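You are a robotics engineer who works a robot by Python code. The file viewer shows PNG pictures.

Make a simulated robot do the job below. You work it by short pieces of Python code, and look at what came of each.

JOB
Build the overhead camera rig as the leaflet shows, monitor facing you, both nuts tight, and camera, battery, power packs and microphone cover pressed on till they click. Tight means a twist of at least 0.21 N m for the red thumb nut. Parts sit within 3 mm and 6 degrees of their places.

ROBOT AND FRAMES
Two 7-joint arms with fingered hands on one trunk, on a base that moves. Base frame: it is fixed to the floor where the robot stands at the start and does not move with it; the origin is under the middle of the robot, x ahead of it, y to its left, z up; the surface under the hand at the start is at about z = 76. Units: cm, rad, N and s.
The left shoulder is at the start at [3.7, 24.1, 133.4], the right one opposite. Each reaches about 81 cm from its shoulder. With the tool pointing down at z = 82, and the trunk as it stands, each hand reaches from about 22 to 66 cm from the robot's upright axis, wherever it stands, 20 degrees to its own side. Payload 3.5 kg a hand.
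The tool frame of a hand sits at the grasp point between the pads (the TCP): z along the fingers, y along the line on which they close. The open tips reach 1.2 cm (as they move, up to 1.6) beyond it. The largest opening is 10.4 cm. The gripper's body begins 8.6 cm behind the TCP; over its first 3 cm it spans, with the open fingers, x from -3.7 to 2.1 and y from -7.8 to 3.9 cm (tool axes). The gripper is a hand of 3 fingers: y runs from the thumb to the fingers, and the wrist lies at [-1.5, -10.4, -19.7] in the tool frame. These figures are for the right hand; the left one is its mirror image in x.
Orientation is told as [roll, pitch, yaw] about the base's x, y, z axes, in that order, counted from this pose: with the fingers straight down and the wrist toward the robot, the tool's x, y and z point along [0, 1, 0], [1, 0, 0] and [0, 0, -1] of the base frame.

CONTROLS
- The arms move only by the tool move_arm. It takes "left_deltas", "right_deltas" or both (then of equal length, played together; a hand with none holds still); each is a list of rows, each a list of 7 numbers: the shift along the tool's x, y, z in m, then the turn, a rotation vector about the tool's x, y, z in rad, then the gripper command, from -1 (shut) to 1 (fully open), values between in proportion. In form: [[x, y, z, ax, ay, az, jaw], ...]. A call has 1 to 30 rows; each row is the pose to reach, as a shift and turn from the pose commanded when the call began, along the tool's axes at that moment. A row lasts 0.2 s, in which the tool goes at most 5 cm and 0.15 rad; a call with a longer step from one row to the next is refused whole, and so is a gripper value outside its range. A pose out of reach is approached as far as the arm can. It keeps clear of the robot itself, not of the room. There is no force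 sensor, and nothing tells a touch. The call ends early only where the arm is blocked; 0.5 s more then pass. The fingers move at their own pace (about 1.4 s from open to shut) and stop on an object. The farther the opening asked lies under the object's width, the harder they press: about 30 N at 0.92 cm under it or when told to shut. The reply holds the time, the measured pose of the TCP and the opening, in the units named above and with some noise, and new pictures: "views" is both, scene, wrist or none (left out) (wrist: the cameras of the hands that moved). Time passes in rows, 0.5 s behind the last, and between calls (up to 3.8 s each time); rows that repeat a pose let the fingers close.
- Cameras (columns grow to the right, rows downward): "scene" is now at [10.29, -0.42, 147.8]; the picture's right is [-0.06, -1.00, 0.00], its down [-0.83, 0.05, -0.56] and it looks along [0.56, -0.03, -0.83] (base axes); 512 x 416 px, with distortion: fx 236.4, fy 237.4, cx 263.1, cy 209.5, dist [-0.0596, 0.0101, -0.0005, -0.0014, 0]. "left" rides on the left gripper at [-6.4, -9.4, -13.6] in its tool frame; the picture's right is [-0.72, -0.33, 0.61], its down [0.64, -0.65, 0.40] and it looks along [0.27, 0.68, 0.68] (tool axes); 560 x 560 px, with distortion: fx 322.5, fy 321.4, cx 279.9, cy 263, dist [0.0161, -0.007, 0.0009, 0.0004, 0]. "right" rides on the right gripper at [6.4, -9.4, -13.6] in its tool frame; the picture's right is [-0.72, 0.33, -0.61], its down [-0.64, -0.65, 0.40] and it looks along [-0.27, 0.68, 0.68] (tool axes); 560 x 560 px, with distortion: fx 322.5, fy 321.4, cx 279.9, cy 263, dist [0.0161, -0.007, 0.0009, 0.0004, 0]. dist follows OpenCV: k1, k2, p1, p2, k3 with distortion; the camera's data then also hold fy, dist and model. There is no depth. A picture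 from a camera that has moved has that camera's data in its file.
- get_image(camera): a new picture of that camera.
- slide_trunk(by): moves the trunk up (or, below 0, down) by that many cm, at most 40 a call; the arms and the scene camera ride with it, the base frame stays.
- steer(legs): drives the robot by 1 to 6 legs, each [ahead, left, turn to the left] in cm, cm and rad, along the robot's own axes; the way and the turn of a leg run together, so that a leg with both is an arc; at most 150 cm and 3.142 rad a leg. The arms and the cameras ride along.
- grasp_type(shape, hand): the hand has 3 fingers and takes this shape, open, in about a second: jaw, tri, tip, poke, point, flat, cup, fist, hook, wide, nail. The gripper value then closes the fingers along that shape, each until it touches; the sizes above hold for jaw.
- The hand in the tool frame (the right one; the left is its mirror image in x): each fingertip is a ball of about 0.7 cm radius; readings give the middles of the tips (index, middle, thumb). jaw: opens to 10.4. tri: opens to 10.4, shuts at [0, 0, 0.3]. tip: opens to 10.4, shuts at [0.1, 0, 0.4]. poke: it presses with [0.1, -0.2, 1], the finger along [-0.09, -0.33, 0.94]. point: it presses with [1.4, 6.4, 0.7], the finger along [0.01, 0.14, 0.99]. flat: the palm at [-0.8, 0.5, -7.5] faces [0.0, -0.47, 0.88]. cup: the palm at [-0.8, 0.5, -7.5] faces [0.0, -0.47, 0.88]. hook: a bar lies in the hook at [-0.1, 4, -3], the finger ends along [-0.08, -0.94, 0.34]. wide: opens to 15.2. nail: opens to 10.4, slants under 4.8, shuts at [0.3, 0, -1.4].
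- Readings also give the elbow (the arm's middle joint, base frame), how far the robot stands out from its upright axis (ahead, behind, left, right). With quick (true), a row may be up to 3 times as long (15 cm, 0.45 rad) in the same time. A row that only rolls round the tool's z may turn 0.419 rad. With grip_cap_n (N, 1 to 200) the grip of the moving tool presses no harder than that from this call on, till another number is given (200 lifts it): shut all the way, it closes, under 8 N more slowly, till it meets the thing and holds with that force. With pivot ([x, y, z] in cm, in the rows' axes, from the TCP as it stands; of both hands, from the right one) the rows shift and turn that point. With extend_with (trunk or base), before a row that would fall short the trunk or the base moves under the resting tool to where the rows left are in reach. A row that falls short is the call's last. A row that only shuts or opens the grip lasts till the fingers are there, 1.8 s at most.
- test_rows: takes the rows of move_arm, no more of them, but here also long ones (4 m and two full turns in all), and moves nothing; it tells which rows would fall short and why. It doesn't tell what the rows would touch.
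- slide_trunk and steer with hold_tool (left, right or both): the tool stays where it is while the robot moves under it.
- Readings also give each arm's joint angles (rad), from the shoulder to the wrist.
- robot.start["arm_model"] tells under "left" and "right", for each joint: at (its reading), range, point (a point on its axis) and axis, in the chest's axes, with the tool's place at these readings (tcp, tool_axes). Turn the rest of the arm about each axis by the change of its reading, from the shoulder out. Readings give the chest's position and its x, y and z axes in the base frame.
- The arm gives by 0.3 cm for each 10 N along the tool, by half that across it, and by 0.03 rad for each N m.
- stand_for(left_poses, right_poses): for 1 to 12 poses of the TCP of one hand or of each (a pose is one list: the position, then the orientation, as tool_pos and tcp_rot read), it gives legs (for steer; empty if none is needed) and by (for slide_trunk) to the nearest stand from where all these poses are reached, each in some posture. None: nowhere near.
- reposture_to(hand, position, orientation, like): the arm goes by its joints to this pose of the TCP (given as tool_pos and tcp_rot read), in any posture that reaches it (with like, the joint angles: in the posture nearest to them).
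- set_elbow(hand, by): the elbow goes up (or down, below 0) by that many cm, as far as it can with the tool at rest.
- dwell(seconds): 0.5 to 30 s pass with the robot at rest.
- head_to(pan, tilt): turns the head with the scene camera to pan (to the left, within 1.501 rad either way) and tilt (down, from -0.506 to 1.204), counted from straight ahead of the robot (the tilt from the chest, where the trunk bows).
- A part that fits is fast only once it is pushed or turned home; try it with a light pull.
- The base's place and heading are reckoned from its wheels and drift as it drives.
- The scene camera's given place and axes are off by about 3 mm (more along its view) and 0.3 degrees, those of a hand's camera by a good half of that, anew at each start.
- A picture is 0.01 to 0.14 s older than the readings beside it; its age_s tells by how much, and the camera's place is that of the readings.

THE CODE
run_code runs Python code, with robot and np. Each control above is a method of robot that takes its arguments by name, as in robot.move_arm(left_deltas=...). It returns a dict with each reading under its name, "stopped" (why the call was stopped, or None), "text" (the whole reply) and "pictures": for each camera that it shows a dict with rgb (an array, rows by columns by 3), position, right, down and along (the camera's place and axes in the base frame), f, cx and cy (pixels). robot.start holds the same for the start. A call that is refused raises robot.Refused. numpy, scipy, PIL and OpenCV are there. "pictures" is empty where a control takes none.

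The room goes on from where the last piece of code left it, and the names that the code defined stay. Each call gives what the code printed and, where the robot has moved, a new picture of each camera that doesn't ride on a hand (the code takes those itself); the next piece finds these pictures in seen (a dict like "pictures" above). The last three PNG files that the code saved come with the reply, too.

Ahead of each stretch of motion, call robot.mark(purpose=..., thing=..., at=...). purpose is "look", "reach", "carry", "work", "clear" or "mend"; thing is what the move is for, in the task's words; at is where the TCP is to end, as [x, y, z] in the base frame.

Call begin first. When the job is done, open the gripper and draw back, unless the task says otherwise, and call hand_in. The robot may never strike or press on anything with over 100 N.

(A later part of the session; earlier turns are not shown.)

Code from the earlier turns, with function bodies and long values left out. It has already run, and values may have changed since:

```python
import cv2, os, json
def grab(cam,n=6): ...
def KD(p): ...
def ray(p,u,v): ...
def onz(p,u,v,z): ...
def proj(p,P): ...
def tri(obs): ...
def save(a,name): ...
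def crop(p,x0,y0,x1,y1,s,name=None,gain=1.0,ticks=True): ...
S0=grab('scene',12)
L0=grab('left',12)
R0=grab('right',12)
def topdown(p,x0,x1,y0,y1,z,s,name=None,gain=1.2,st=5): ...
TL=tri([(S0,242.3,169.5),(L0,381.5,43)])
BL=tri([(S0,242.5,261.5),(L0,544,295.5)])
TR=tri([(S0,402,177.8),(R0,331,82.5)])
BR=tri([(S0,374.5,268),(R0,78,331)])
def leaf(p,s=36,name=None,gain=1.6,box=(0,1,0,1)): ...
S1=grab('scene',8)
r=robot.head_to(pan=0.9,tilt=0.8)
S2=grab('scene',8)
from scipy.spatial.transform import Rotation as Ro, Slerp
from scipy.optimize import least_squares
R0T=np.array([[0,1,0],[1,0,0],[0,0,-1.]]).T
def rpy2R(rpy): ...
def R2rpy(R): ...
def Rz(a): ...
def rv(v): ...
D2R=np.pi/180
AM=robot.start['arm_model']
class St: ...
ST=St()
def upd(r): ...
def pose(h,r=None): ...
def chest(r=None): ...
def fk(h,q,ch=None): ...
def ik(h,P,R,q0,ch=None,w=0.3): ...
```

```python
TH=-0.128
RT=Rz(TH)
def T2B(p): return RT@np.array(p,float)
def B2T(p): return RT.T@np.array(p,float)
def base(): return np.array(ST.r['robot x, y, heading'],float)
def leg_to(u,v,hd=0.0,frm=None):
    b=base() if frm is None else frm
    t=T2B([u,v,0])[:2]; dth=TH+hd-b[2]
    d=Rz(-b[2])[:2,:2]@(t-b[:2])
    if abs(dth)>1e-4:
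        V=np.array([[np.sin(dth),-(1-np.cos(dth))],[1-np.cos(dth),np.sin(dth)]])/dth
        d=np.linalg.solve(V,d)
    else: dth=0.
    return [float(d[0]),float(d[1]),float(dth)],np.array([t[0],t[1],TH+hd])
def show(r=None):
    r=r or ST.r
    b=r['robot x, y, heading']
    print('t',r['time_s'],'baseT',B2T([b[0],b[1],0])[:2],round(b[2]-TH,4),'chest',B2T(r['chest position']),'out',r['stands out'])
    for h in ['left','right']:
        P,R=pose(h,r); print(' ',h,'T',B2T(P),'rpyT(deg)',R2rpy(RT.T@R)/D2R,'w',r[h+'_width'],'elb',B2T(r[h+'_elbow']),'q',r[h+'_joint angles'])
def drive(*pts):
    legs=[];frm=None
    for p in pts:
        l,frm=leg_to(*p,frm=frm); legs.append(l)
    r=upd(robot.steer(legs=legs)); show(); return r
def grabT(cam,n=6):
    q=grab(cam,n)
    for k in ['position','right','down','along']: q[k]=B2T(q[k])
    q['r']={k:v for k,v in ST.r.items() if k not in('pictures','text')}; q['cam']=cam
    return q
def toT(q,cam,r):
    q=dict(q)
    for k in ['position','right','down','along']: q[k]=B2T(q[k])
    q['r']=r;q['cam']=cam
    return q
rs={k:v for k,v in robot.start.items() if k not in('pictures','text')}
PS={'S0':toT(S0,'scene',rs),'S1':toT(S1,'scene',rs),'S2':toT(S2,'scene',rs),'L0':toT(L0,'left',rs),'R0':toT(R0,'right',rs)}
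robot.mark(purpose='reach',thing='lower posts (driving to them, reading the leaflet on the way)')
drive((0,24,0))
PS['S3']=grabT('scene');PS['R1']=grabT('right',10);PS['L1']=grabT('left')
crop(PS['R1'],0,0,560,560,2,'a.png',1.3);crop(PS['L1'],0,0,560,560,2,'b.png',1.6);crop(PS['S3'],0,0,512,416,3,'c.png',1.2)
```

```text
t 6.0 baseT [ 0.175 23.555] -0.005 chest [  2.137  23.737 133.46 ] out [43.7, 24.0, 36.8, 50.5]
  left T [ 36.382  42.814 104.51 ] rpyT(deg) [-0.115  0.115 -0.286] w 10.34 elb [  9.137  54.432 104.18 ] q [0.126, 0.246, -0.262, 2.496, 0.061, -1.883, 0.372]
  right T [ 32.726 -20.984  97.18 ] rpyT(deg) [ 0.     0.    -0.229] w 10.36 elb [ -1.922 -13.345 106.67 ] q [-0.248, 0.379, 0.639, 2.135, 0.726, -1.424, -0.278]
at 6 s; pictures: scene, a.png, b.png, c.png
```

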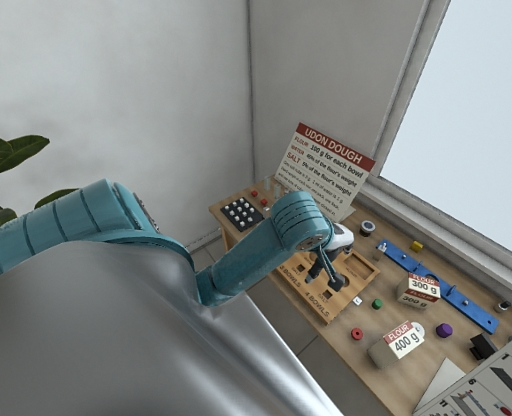

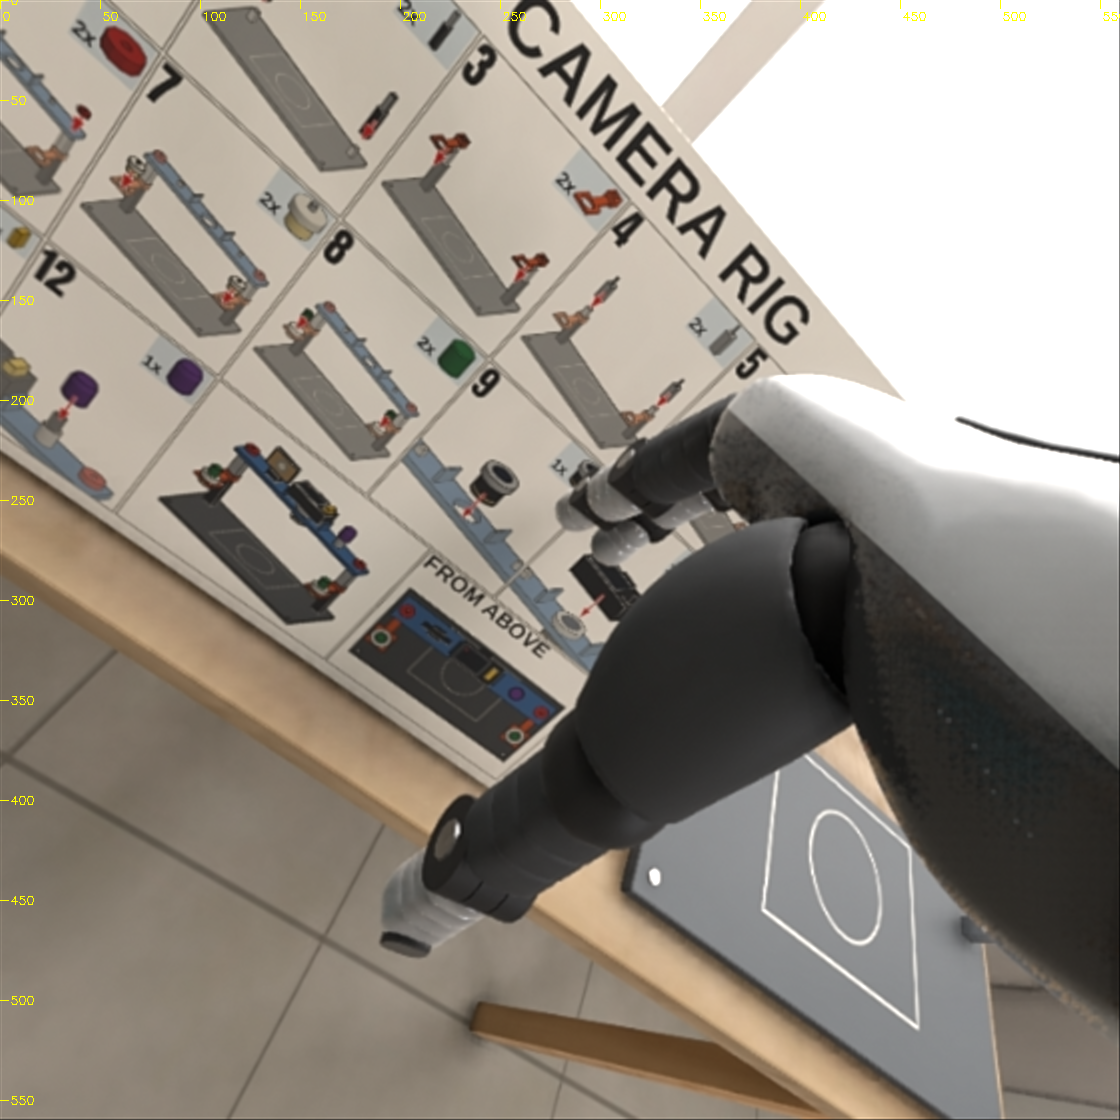

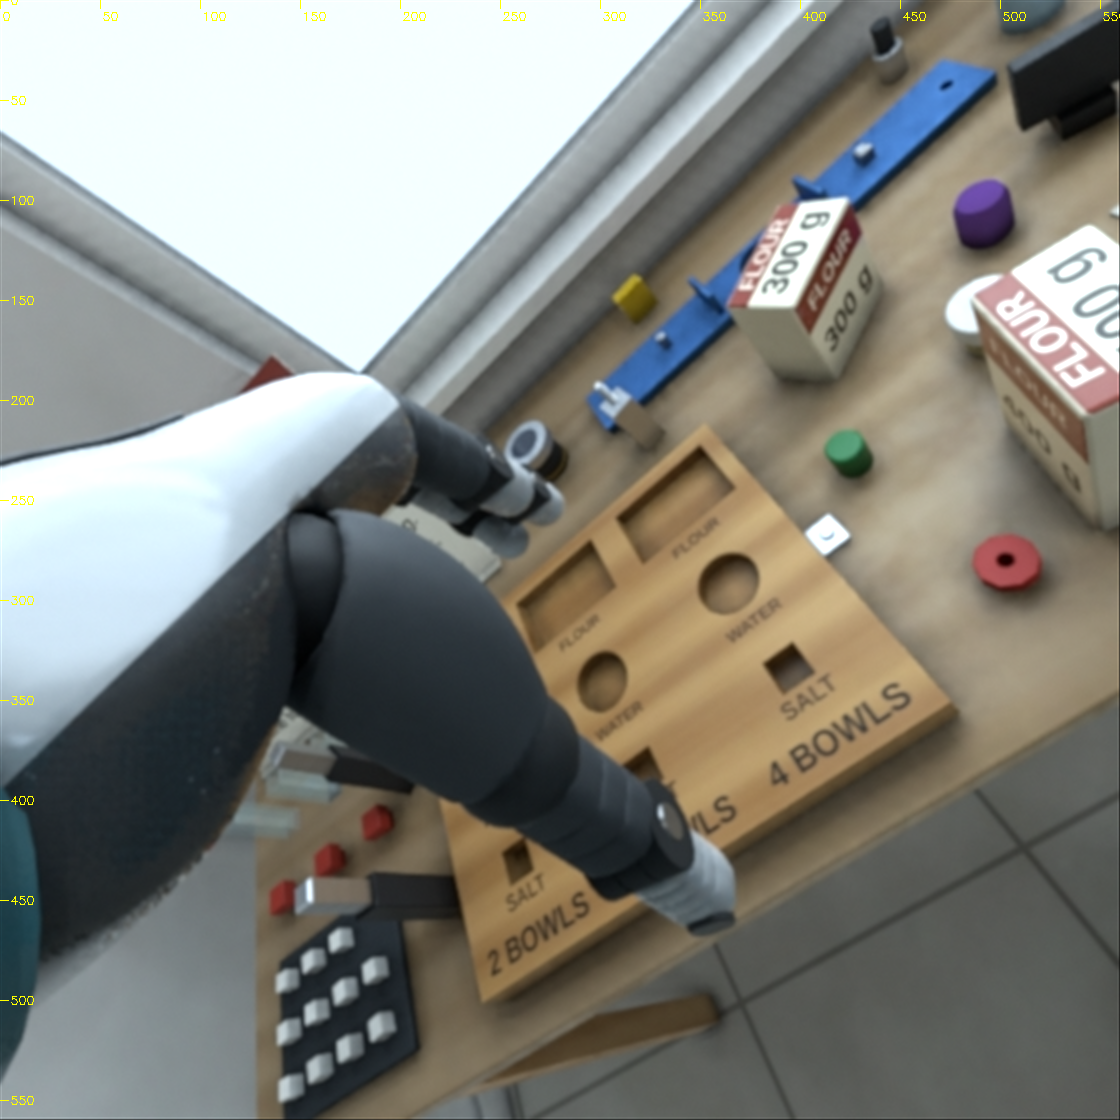

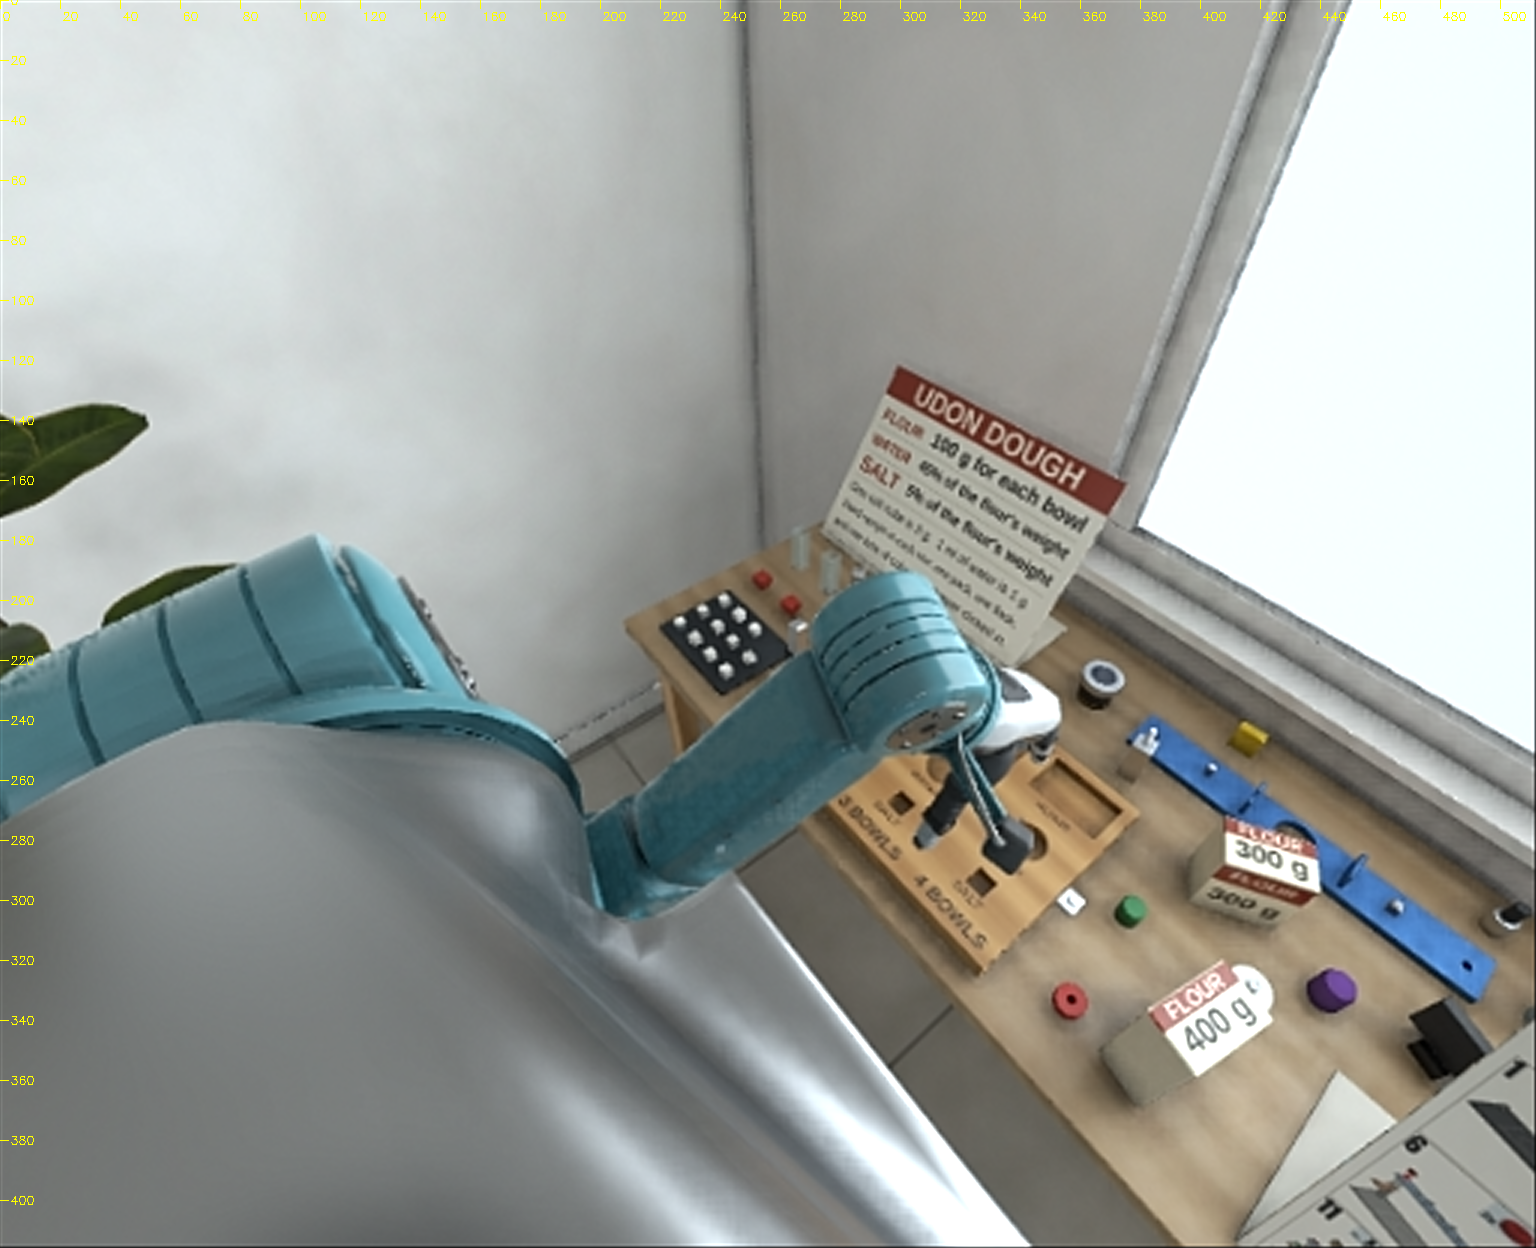

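```python
TL=(B2T(TL[0]),);TR=(B2T(TR[0]),);BL=(B2T(BL[0]),);BR=(B2T(BR[0]),)
print(TL,TR,BL,BR)
leaf(PS['R1'],70,'a.png',1.5,box=(0.15,0.65,0.1,0.7))
leaf(PS['R1'],55,'b.png',1.5,box=(0.1,0.85,0.62,1))
crop(PS['L1'],110,350,250,480,10,'c.png',2)
print('leaf tip',tri([(PS['S2'],123,154.5),(PS['S3'],78,188)]),tri([(PS['S2'],89,105.5),(PS['S3'],49,141)]))
print('A',tri([(PS['S2'],258,175),(PS['S3'],266,208.5),(PS['L1'],151,448)]))
print('B',tri([(PS['S2'],277.5,163),(PS['S0'],48.5,176.5),(PS['L1'],135,380)]))
```

```text
(array([ 52.795,   9.38 , 102.478]),) (array([ 52.602, -32.131, 102.672]),) (array([37.885,  9.324, 76.446]),) (array([ 37.669, -32.148,  77.37 ]),)
leaf tip (array([ -2.4  , 120.799,  92.481]), [array([-7.2, -4. ]), array([9.8, 3.8])]) (array([ -4.796, 129.938, 110.436]), [array([0.5, 0.1]), array([-0.7, -0. ])])
A (array([45.096, 74.058, 90.64 ]), [array([-0. , -0.9]), array([0.3, 0.1]), array([2.5, 1.1])])
B (array([55.26 , 74.874, 92.095]), [array([ 0.5, -0.4]), array([-1.4,  0.6]), array([ 2.1, -1.3])])
at 6 s; pictures: a.png, b.png, c.png
```

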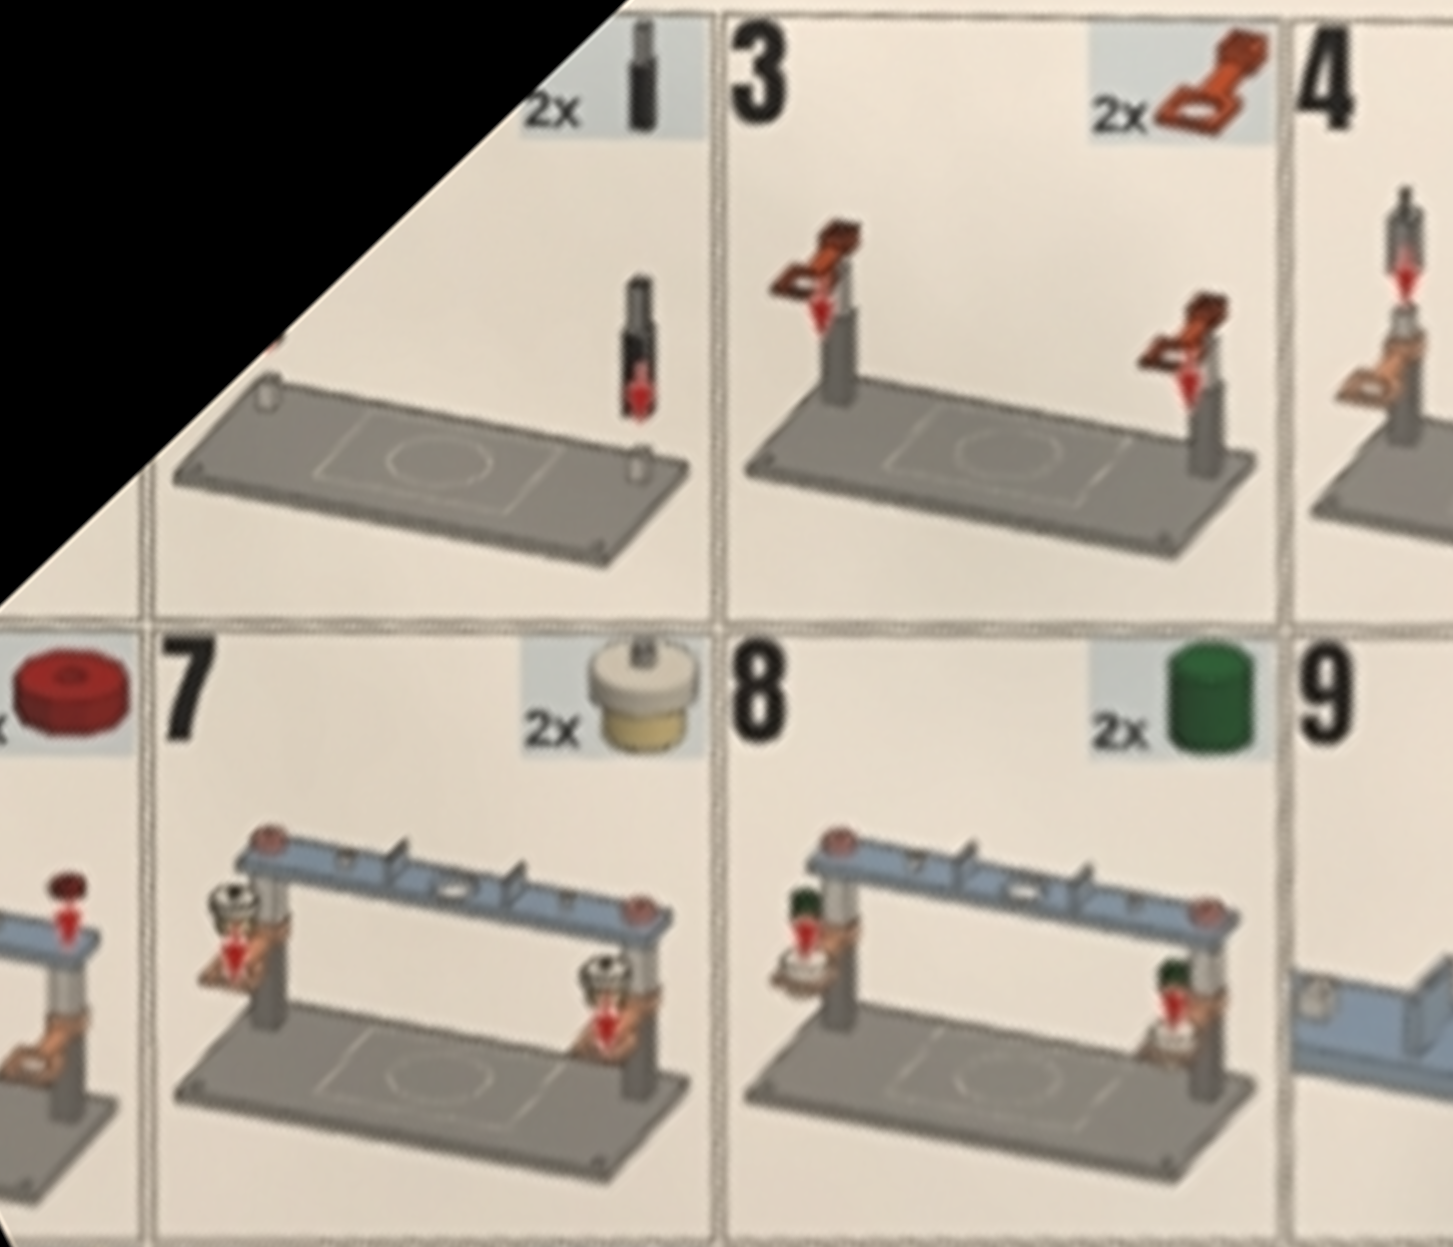

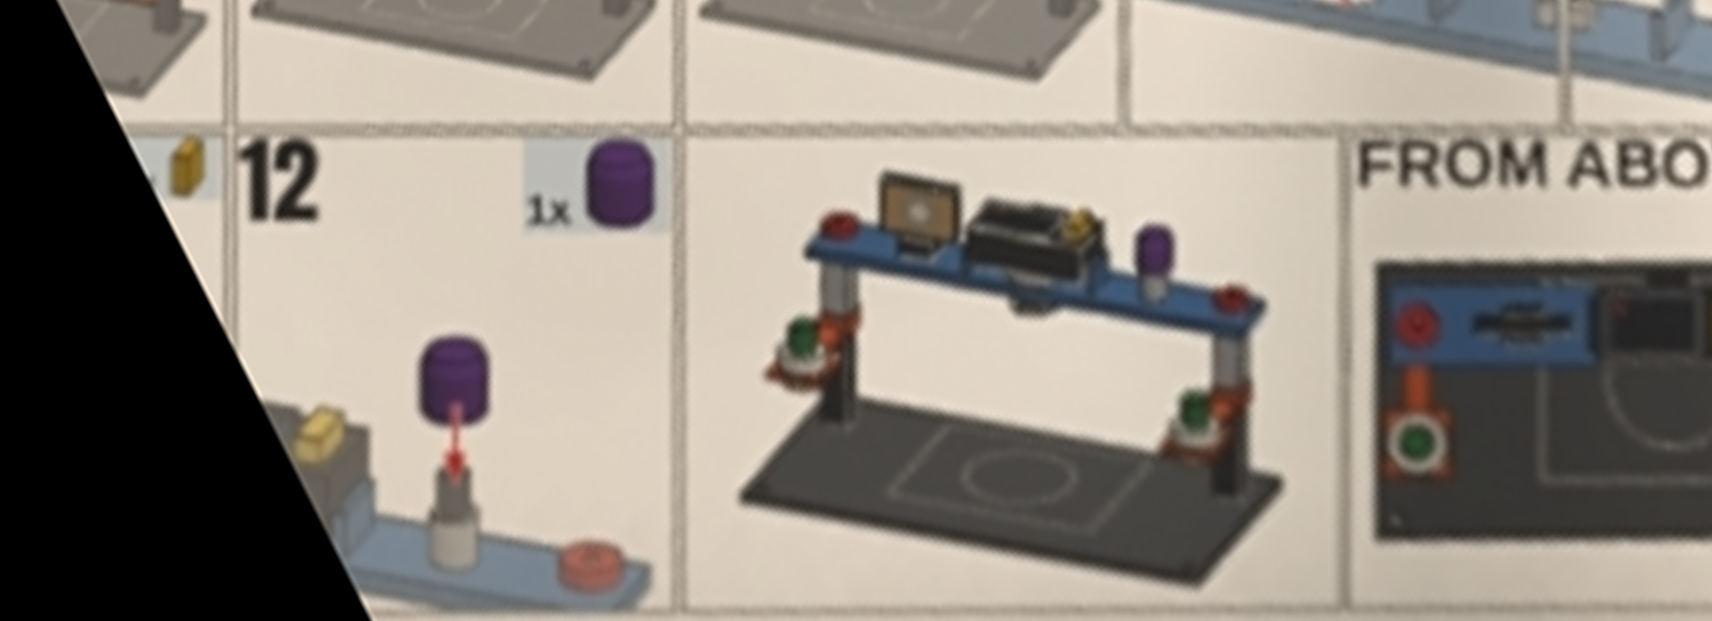

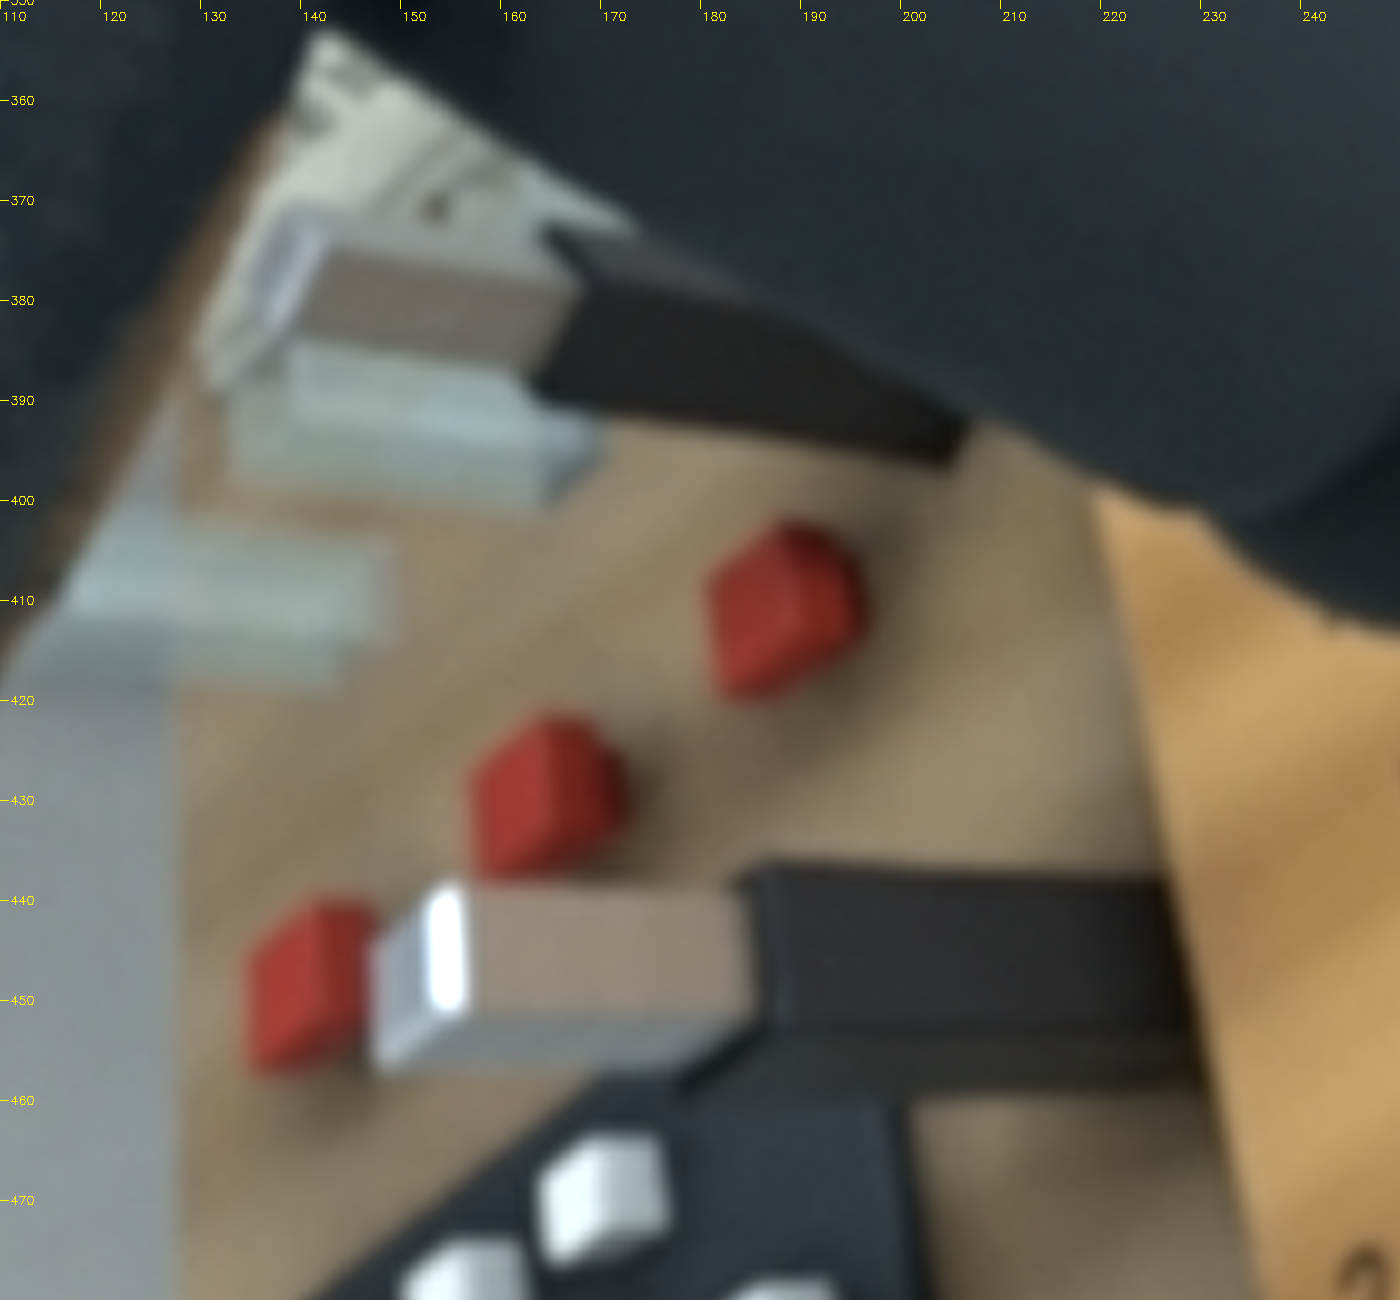

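```python
lib=r'''
from scipy.ndimage import map_coordinates, gaussian_filter
class Prim:
    # convex prism / frustum with vertical axis in its own frame
    def __init__(s,bot,top,smooth=False,use='btv',occ=True,hole=False):
        s.n=len(bot); s.V=np.vstack([bot,top]).astype(float); s.smooth=smooth; s.use=use; s.occ=occ; s.hole=hole
    def tf(s,R,t):
        s.V=s.V@R.T+t; return s
    def faces(s):
        n=s.n;V=s.V;c=V.mean(0)
        i=np.arange(n);j=(i+1)%n
        N=np.cross(V[j]-V[i],V[n+i]-V[i]); P=V[i]
        nb=np.cross(V[n//3]-V[0],V[(2*n)//3]-V[0])
        N=np.vstack([N,nb,nb]);P=np.vstack([P,V[0],V[n]])
        N/=np.linalg.norm(N,axis=1)[:,None]+1e-12
        sg=np.sign(((P-c)*N).sum(1)); N*=sg[:,None]
        return N,(N*P).sum(1)
    def edges(s,cam):
        N,d=s.faces(); fr=(N@cam-d)>0; n=s.n; E=[]
        for i in range(n):
            j=(i+1)%n
            if s.hole:
                if fr[n+1]: E.append((n+i,n+j))
                continue
            if 'b' in s.use and (fr[i] or fr[n]): E.append((i,j))
            if 't' in s.use and (fr[i] or fr[n+1]): E.append((n+i,n+j))
            if 'v' in s.use:
                a,b=fr[i],fr[i-1]
                if (a!=b) or (a and b and not s.smooth): E.append((i,n+i))
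        return E
def box(cx,cy,sx,sy,z0,z1,sx1=None,sy1=None,**k):
    c=np.array([[-1,-1],[1,-1],[1,1],[-1,1]])*.5
    sx1=sx if sx1 is None else sx1; sy1=sy if sy1 is None else sy1
    return Prim(np.c_[c*[sx,sy]+[cx,cy],[z0]*4],np.c_[c*[sx1,sy1]+[cx,cy],[z1]*4],**k)
def cyl(cx,cy,r,z0,z1,r1=None,n=48,smooth=True,ph=0,**k):
    a=np.arange(n)*2*np.pi/n+ph; c=np.c_[np.cos(a),np.sin(a)]; r1=r if r1 is None else r1
    return Prim(np.c_[c*r+[cx,cy],[z0]*n],np.c_[c*r1+[cx,cy],[z1]*n],smooth=smooth,**k)
def hole(cx,cy,r,z,**k): return cyl(cx,cy,r,z-0.05,z,occ=False,hole=True,**k)
def sqhole(cx,cy,sx,sy,z): return box(cx,cy,sx,sy,z-0.05,z,occ=False,hole=True)
def place(prs,x,y,z,yaw=0,rx=0,ry=0):
    R=rv([rx,ry,0])@Rz(yaw)
    return [p.tf(R,np.array([x,y,z])) for p in prs]
def placeR(prs,P,R): return [p.tf(R,np.array(P,float)) for p in prs]
def occluded(prs,cam,X,own):
    o=np.zeros(len(X),bool); D=X-cam; L=np.linalg.norm(D,axis=1)
    for k,p in enumerate(prs):
        if not p.occ: continue
        N,d=p.faces(); d=d-0.02
        den=D@N.T; num=(d-N@cam)[None,:]
        with np.errstate(divide='ignore',invalid='ignore'): t=num/den
        t0=np.where(den<0,t,-np.inf).max(1); t1=np.where(den>0,t,np.inf).min(1)
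        o|=(t0<t1)&(t0<1-0.03/L)&(t1>0)&(own!=k)
    return o
def samples(prs,p,step=2.0,mask=True):
    cam=p['position']; S=[]
    for k,pr in enumerate(prs):
        E=pr.edges(cam)
        if not E: continue
        uv=proj(p,pr.V)
        for i,j in E:
            l=np.linalg.norm(uv[i]-uv[j])
            if l>2000: continue
            m=max(1,int(l/step))
            for t in (np.arange(m)+.5)/m:
                if (not pr.smooth or abs(i-j)==pr.n) and min(t,1-t)*l<1.2: continue
                S.append((k,i,j,t,min(1,l/m/step)))
    if not S: return np.zeros((0,5))
    S=np.array(S); X,_=spos(prs,S)
    ok=~occluded(prs,cam,X,S[:,0]); uv=proj(p,X); H,W=p['rgb'].shape[:2]
    ok&=(uv[:,0]>3)&(uv[:,0]<W-4)&(uv[:,1]>3)&(uv[:,1]<H-4)&((X-cam)@p['along']>2)
    if mask and p.get('mask') is not None:
        u=np.clip(uv.round().astype(int),0,[W-1,H-1]); ok&=p['mask'][u[:,1],u[:,0]]==0
    return S[ok]
def spos(prs,S):
    off=np.cumsum([0]+[len(p.V) for p in prs]); V=np.vstack([p.V for p in prs])
    k=S[:,0].astype(int); A=V[off[k]+S[:,1].astype(int)]; B=V[off[k]+S[:,2].astype(int)]
    return A+(B-A)*S[:,3:4],B-A
def findedges(prs,p,S,rad,thr=2.0):
    X,Dr=spos(prs,S); uv=proj(p,X); tg=proj(p,X+Dr*0.01)-uv; tg/=np.linalg.norm(tg,axis=1)[:,None]+1e-12
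    nr=np.c_[-tg[:,1],tg[:,0]]
    ss=np.arange(-rad-0.75,rad+0.76,0.25)
    if 'sm' not in p: p['sm']=[gaussian_filter(p['rgb'][...,c].astype(np.float32),0.5) for c in range(3)]
    prof=0
    for o in (-0.8,0,0.8):
        Q=uv[:,None,:]+nr[:,None,:]*ss[None,:,None]+tg[:,None,:]*o
        prof=prof+np.stack([map_coordinates(p['sm'][c],[Q[...,1],Q[...,0]],order=1,mode='nearest') for c in range(3)],-1)/3
    g=np.linalg.norm(prof[:,4:]-prof[:,:-4],axis=2)/1.732; g=(g[:,:-2]+g[:,1:-1]+g[:,2:])/3; s2=ss[3:-3]
    pk=np.zeros_like(g,bool); pk[:,1:-1]=(g[:,1:-1]>=g[:,:-2])&(g[:,1:-1]>g[:,2:])
    sc=np.where(pk,np.minimum(g,25)**0.7*np.exp(-0.5*(s2/(0.8*rad))**2),0); i=np.clip(sc.argmax(1),1,len(s2)-2); a=np.arange(len(S))
    gm=g[a,i]; den=g[a,i-1]-2*gm+g[a,i+1]; dd=np.clip(0.5*(g[a,i-1]-g[a,i+1])/np.minimum(den,-1e-6),-1,1)
    off=s2[i]+0.25*dd; w=(sc.max(1)>0)*(gm>thr)*np.minimum(1,gm/10)*S[:,4]
    return uv+nr*off[:,None],nr,np.sqrt(w)
def fit(build,par,free,pics,rads=(4,3,2,1.5,1.5),prior=None,verbose=True,thr=2.0):
    # build(par,pic)->prims in the table frame
    par=dict(par); x0=np.array([par[k] for k in free],float); x=x0.copy(); prior=prior or {}
    pw=np.array([1/prior.get(k,100.) for k in free])*0.5
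    for rad in rads:
        obs=[]; par.update(zip(free,x))
        for p in pics:
            prs=build(par,p); S=samples(prs,p)
            if len(S)==0: continue
            q,nr,w=findedges(prs,p,S,rad,thr); obs.append((p,S,q,nr,w*p.get('w',1)))
        def f(x):
            pp=dict(par); pp.update(zip(free,x)); out=[]
            for p,S,q,nr,w in obs:
                X,_=spos(build(pp,p),S); out.append(((proj(p,X)-q)*nr).sum(1)*w)
            e=np.concatenate(out); c=max(0.35,rad/4)
            e=np.sign(e)*c*np.sqrt(np.log1p((e/c)**2))
            return np.r_[e,(x-x0)*pw]
        s=least_squares(f,x,max_nfev=12,diff_step=None); x=s.x
    par.update(zip(free,[float(v) for v in x]))
    if verbose:
        try: sd=np.sqrt(np.diag(np.linalg.inv(s.jac.T@s.jac)))*0.6
        except Exception: sd=np.zeros(len(x))
        print('fit:',', '.join('%s=%.3f(%.3f)'%(k,v,e) for k,v,e in zip(free,x,sd)),'| rms %.2f n %d'%(np.sqrt(np.mean(s.fun**2)),len(s.fun)))
    return par
def overlay(prs,p,s=None,pad=14,gain=1.5,boxx=None,size=700,pts=None,gamma=1.0):
    S=samples(prs,p,step=1.5) if prs else []
    uv=proj(p,spos(prs,S)[0]) if len(S) else np.zeros((0,2))
    if boxx is None:
        if len(uv)==0: return np.zeros((10,10,3),np.uint8)
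        lo=np.floor(uv.min(0)-pad);hi=np.ceil(uv.max(0)+pad); boxx=(lo[0],lo[1],hi[0],hi[1])
    x0,y0,x1,y1=boxx; s=s or size/max(x1-x0,y1-y0)
    q=dict(p); q['rgb']=255*(np.clip(p['rgb'],0,255)/255.)**gamma
    o=crop(q,x0,y0,x1,y1,s,None,gain)
    for u,v in uv: cv2.circle(o,(int(round((u-x0)*s)),int(round((v-y0)*s))),1,(0,255,0),-1)
    if pts is not None:
        for u,v in proj(p,np.array(pts,float).reshape(-1,3)): cv2.drawMarker(o,(int(round((u-x0)*s)),int(round((v-y0)*s))),(255,0,255),0,12,1)
    return o
def tile(ims,name,cols=None):
    cols=cols or len(ims); rows=[]
    for i in range(0,len(ims),cols):
        rr=ims[i:i+cols]; H=max(a.shape[0] for a in rr)
        rows.append(np.hstack([np.pad(a,((0,H-a.shape[0]),(0,4),(0,0))) for a in rr]))
    W=max(a.shape[1] for a in rows)
    save(np.vstack([np.pad(a,((0,4),(0,W-a.shape[1]),(0,0))) for a in rows]),name)
def setmask(p,*polys):
    m=np.zeros(p['rgb'].shape[:2],np.uint8) if p.get('mask') is None else p['mask']
    for q in polys: cv2.fillPoly(m,[np.array(q,np.int32)],1)
    p['mask']=m
'''
open('lib1.py','w').write(lib); exec(lib)
def m_lpost(q): return [box(0,0,q['W'],q['W'],0,q['H1']),box(0,0,q['w'],q['w'],q['H1'],q['H2']-0.3,use='tv'),box(0,0,q['w'],q['w'],q['H2']-0.3,q['H2'],q['w']-0.5,q['w']-0.5,use='t')]
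def b2(q,p=None): return place(m_lpost(q),q['ax'],q['ay'],q['z'],q['ayaw'])+place(m_lpost(q),q['bx'],q['by'],q['z'],q['byaw'])
q=dict(W=2.5,w=1.8,H1=9.5,H2=15,z=76,ax=45,ay=74.2,ayaw=0.0,bx=56.3,by=76.5,byaw=-0.6)
tile([overlay(b2(q),PS[k],size=600,gain=1.8) for k in ['L1','S2','L0','S0']],'a.png',2)
```

```text
at 6 s; pictures: a.png
```

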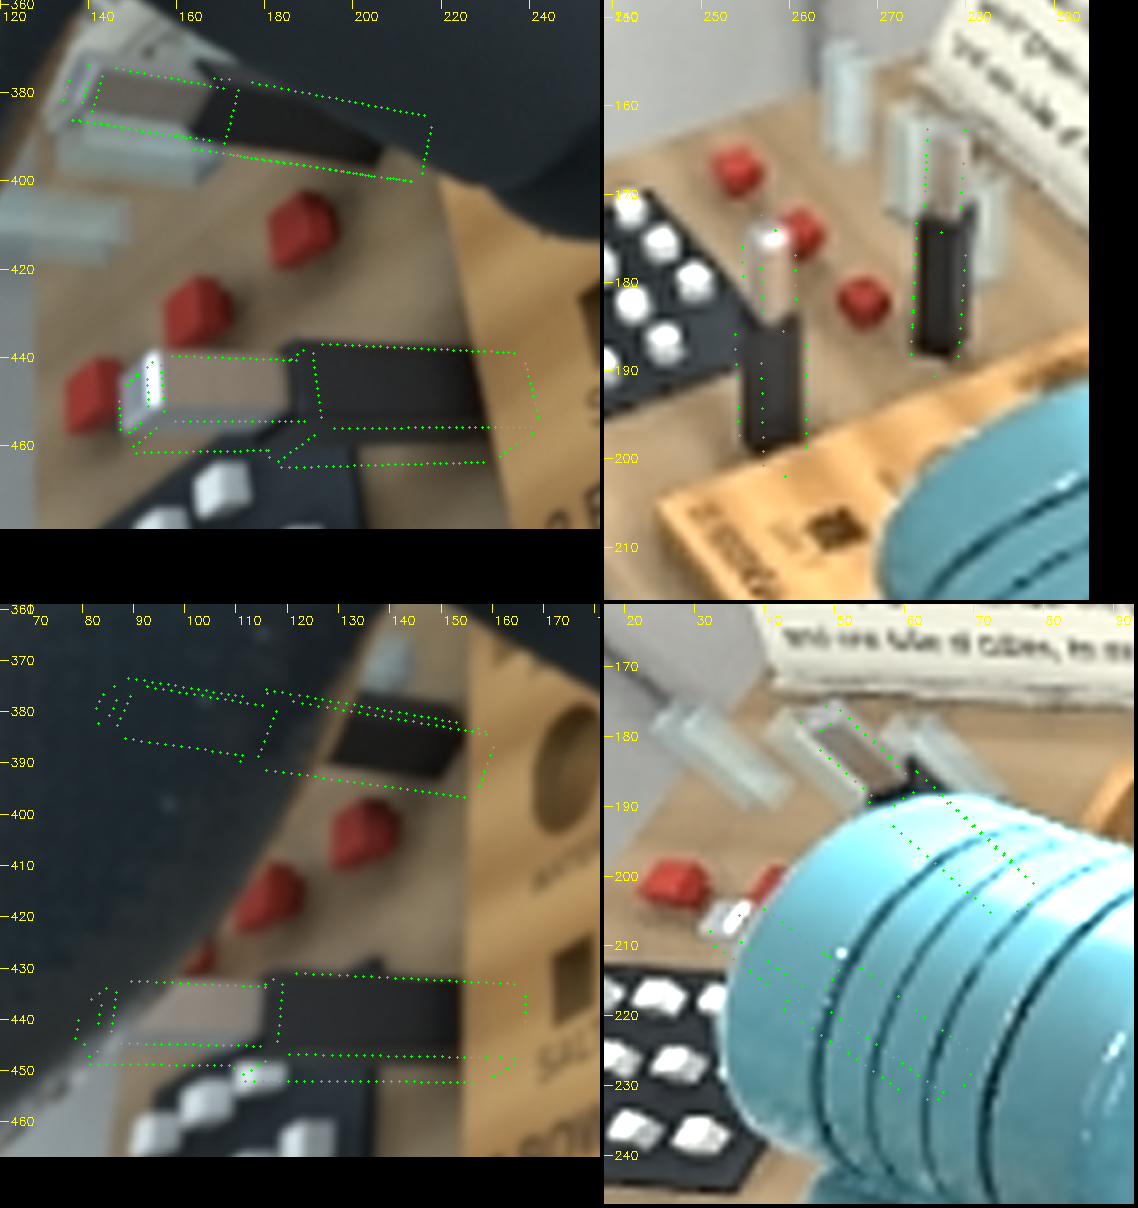

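```python
robot.mark(purpose='reach',thing='lower posts')
drive((2,62,0))
upd(robot.head_to(pan=-0.25,tilt=0.9))
PS['S4']=grabT('scene',10);PS['R2']=grabT('right',8);PS['L2']=grabT('left',8)
crop(PS['R2'],0,0,560,560,2,'a.png',1.3);crop(PS['L2'],0,0,560,560,2,'b.png',1.6);crop(PS['S4'],100,130,512,340,4,'c.png',1.2)
```

```text
t 8.8 baseT [ 1.775 61.963] -0.005 chest [  3.593  61.935 133.46 ] out [43.7, 24.0, 36.8, 50.4]
  left T [ 38.032  80.997 104.56 ] rpyT(deg) [-0.057  0.    -0.401] w 10.34 elb [ 10.755  92.54  104.16 ] q [0.126, 0.246, -0.262, 2.496, 0.061, -1.883, 0.372]
  right T [34.042 17.126 97.23 ] rpyT(deg) [-0.     0.057 -0.286] w 10.36 elb [ -0.641  25.033 106.91 ] q [-0.248, 0.379, 0.639, 2.135, 0.726, -1.424, -0.278]
at 11 s; pictures: scene, a.png, b.png, c.png
```

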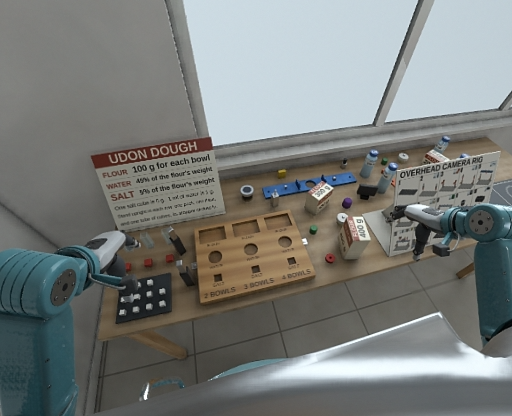

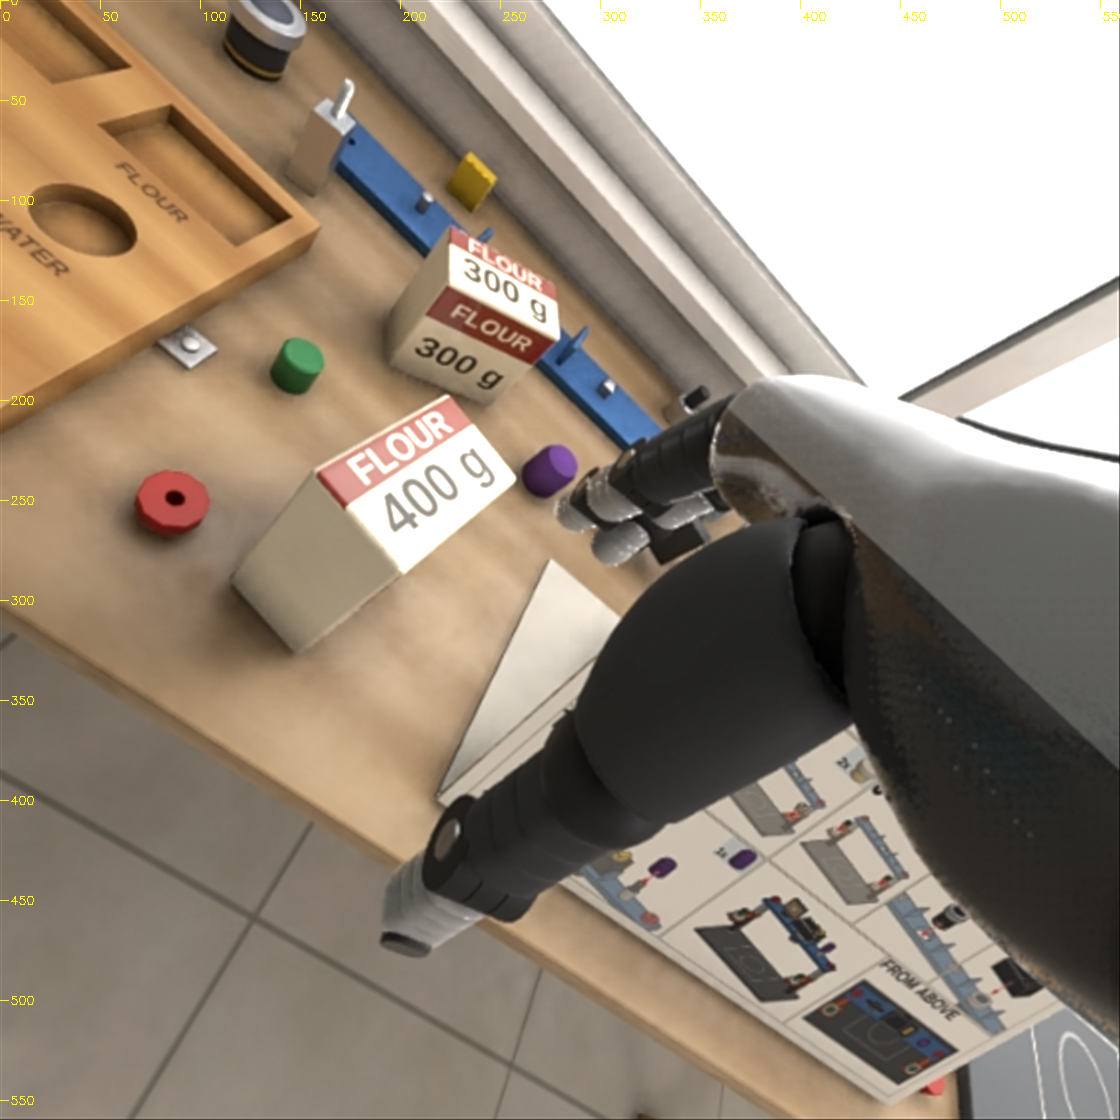

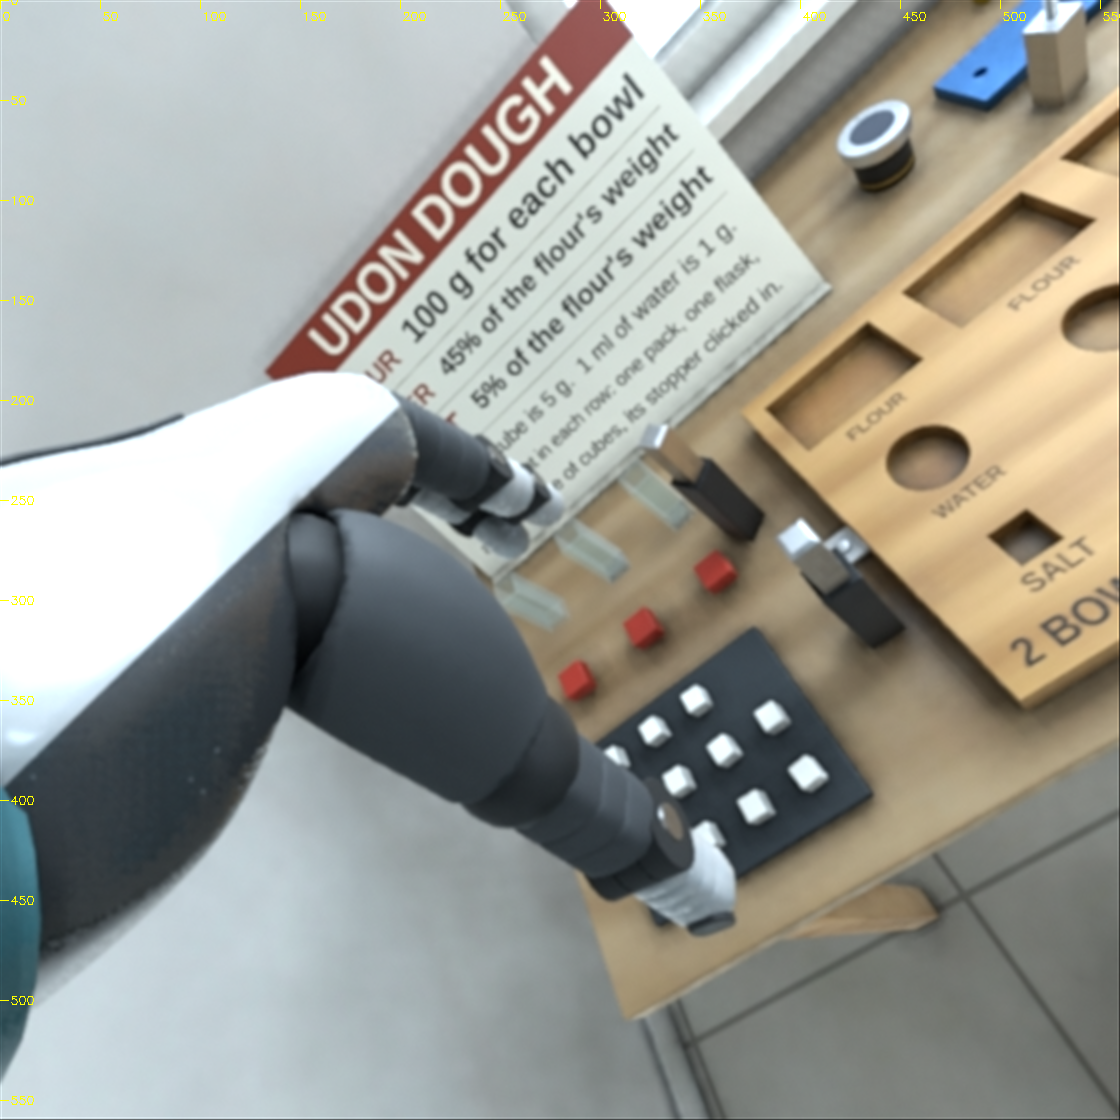

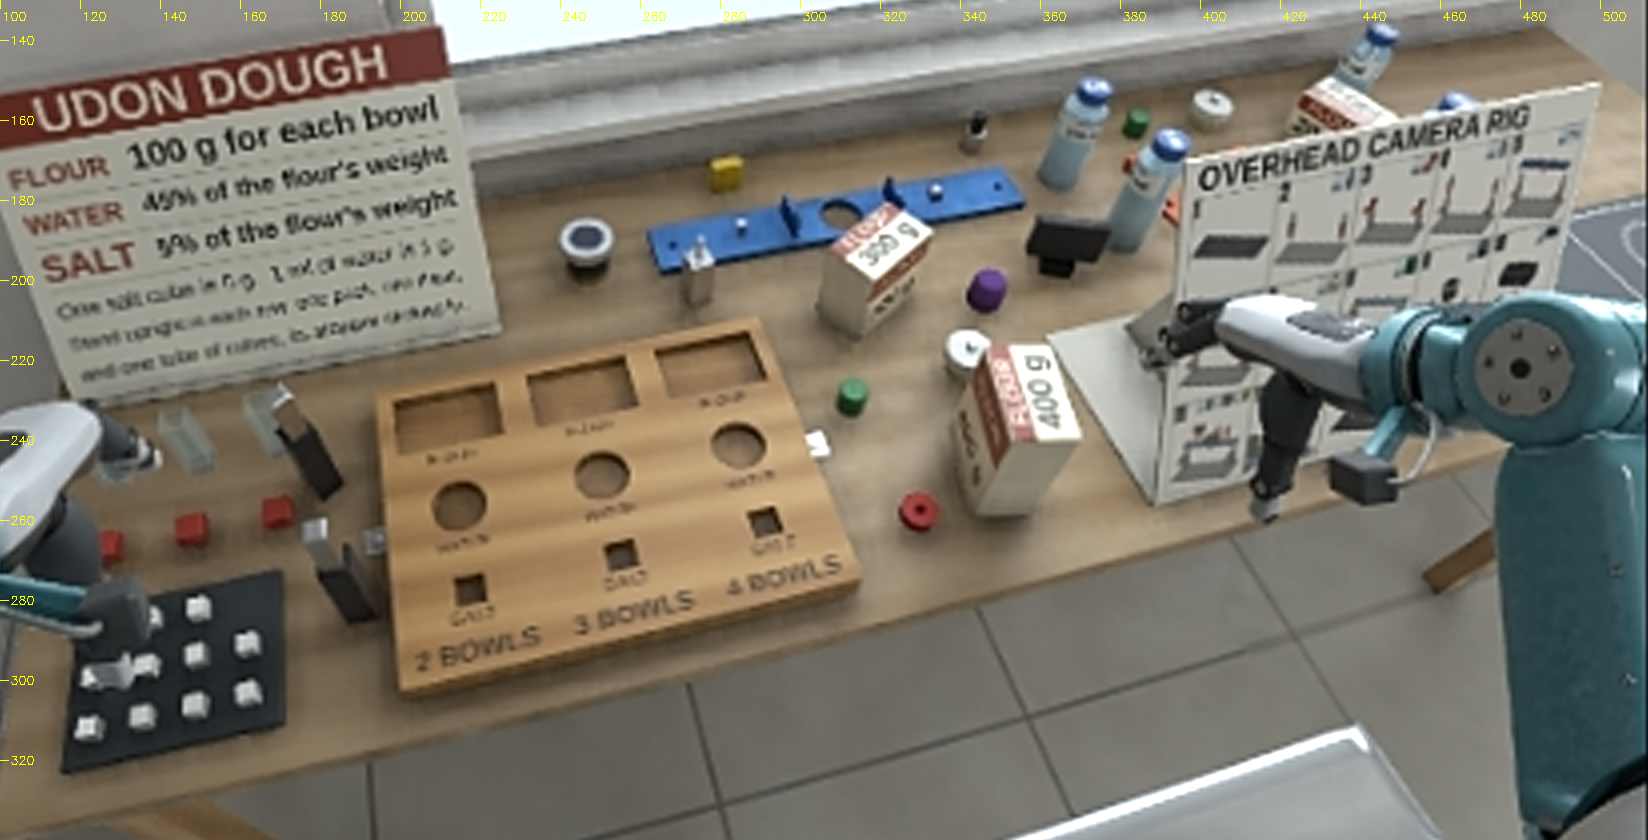

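```python
print('A',tri([(PS['S4'],178.7,261.8),(PS['L2'],397.5,268.5)]))
print('B',tri([(PS['S4'],170.3,228),(PS['L2'],326.5,216.5)]))
print('Abot',tri([(PS['S4'],186.5,285.5),(PS['L2'],439,323.5)]))
print('tray',tri([(PS['S4'],200,302),(PS['L2'],511.5,350)]),tri([(PS['S4'],193.8,228.5),(PS['L2'],370.5,206)]))
print('mat',tri([(PS['S4'],171.3,310.8),(PS['L2'],436.5,398)]),tri([(PS['S4'],170.3,272.3),(PS['L2'],377,313.5)]))
q=dict(W=2.1,w=1.5,H1=10,H2=15,z=76,ax=45.3,ay=74.6,ayaw=0.0,bx=56.9,by=76.2,byaw=-0.85)
tile([overlay(b2(q),PS[k],size=800,gain=1.3) for k in ['L2','S4']],'a.png',2)
```

```text
A (array([46.076, 75.14 , 89.51 ]), [array([-0.2, -0.6]), array([1.3, 1.1])])
B (array([57.808, 77.238, 89.847]), [array([-0.7, -0.5]), array([1.9, 0.2])])
Abot (array([43.909, 76.017, 78.032]), [array([ 0.1, -0.4]), array([0.4, 1.1])])
tray (array([37.611, 72.375, 78.626]), [array([ 0.1, -0.2]), array([0.1, 0.6])]) (array([63.423, 72.065, 79.714]), [array([-0.5, -0.6]), array([1.6, 0.6])])
mat (array([38.57 , 81.948, 74.257]), [array([-0., -0.]), array([-0., -0.])]) (array([51.146, 81.712, 75.043]), [array([-0.1, -0.6]), array([0.8, 1. ])])
at 11 s; pictures: a.png
```

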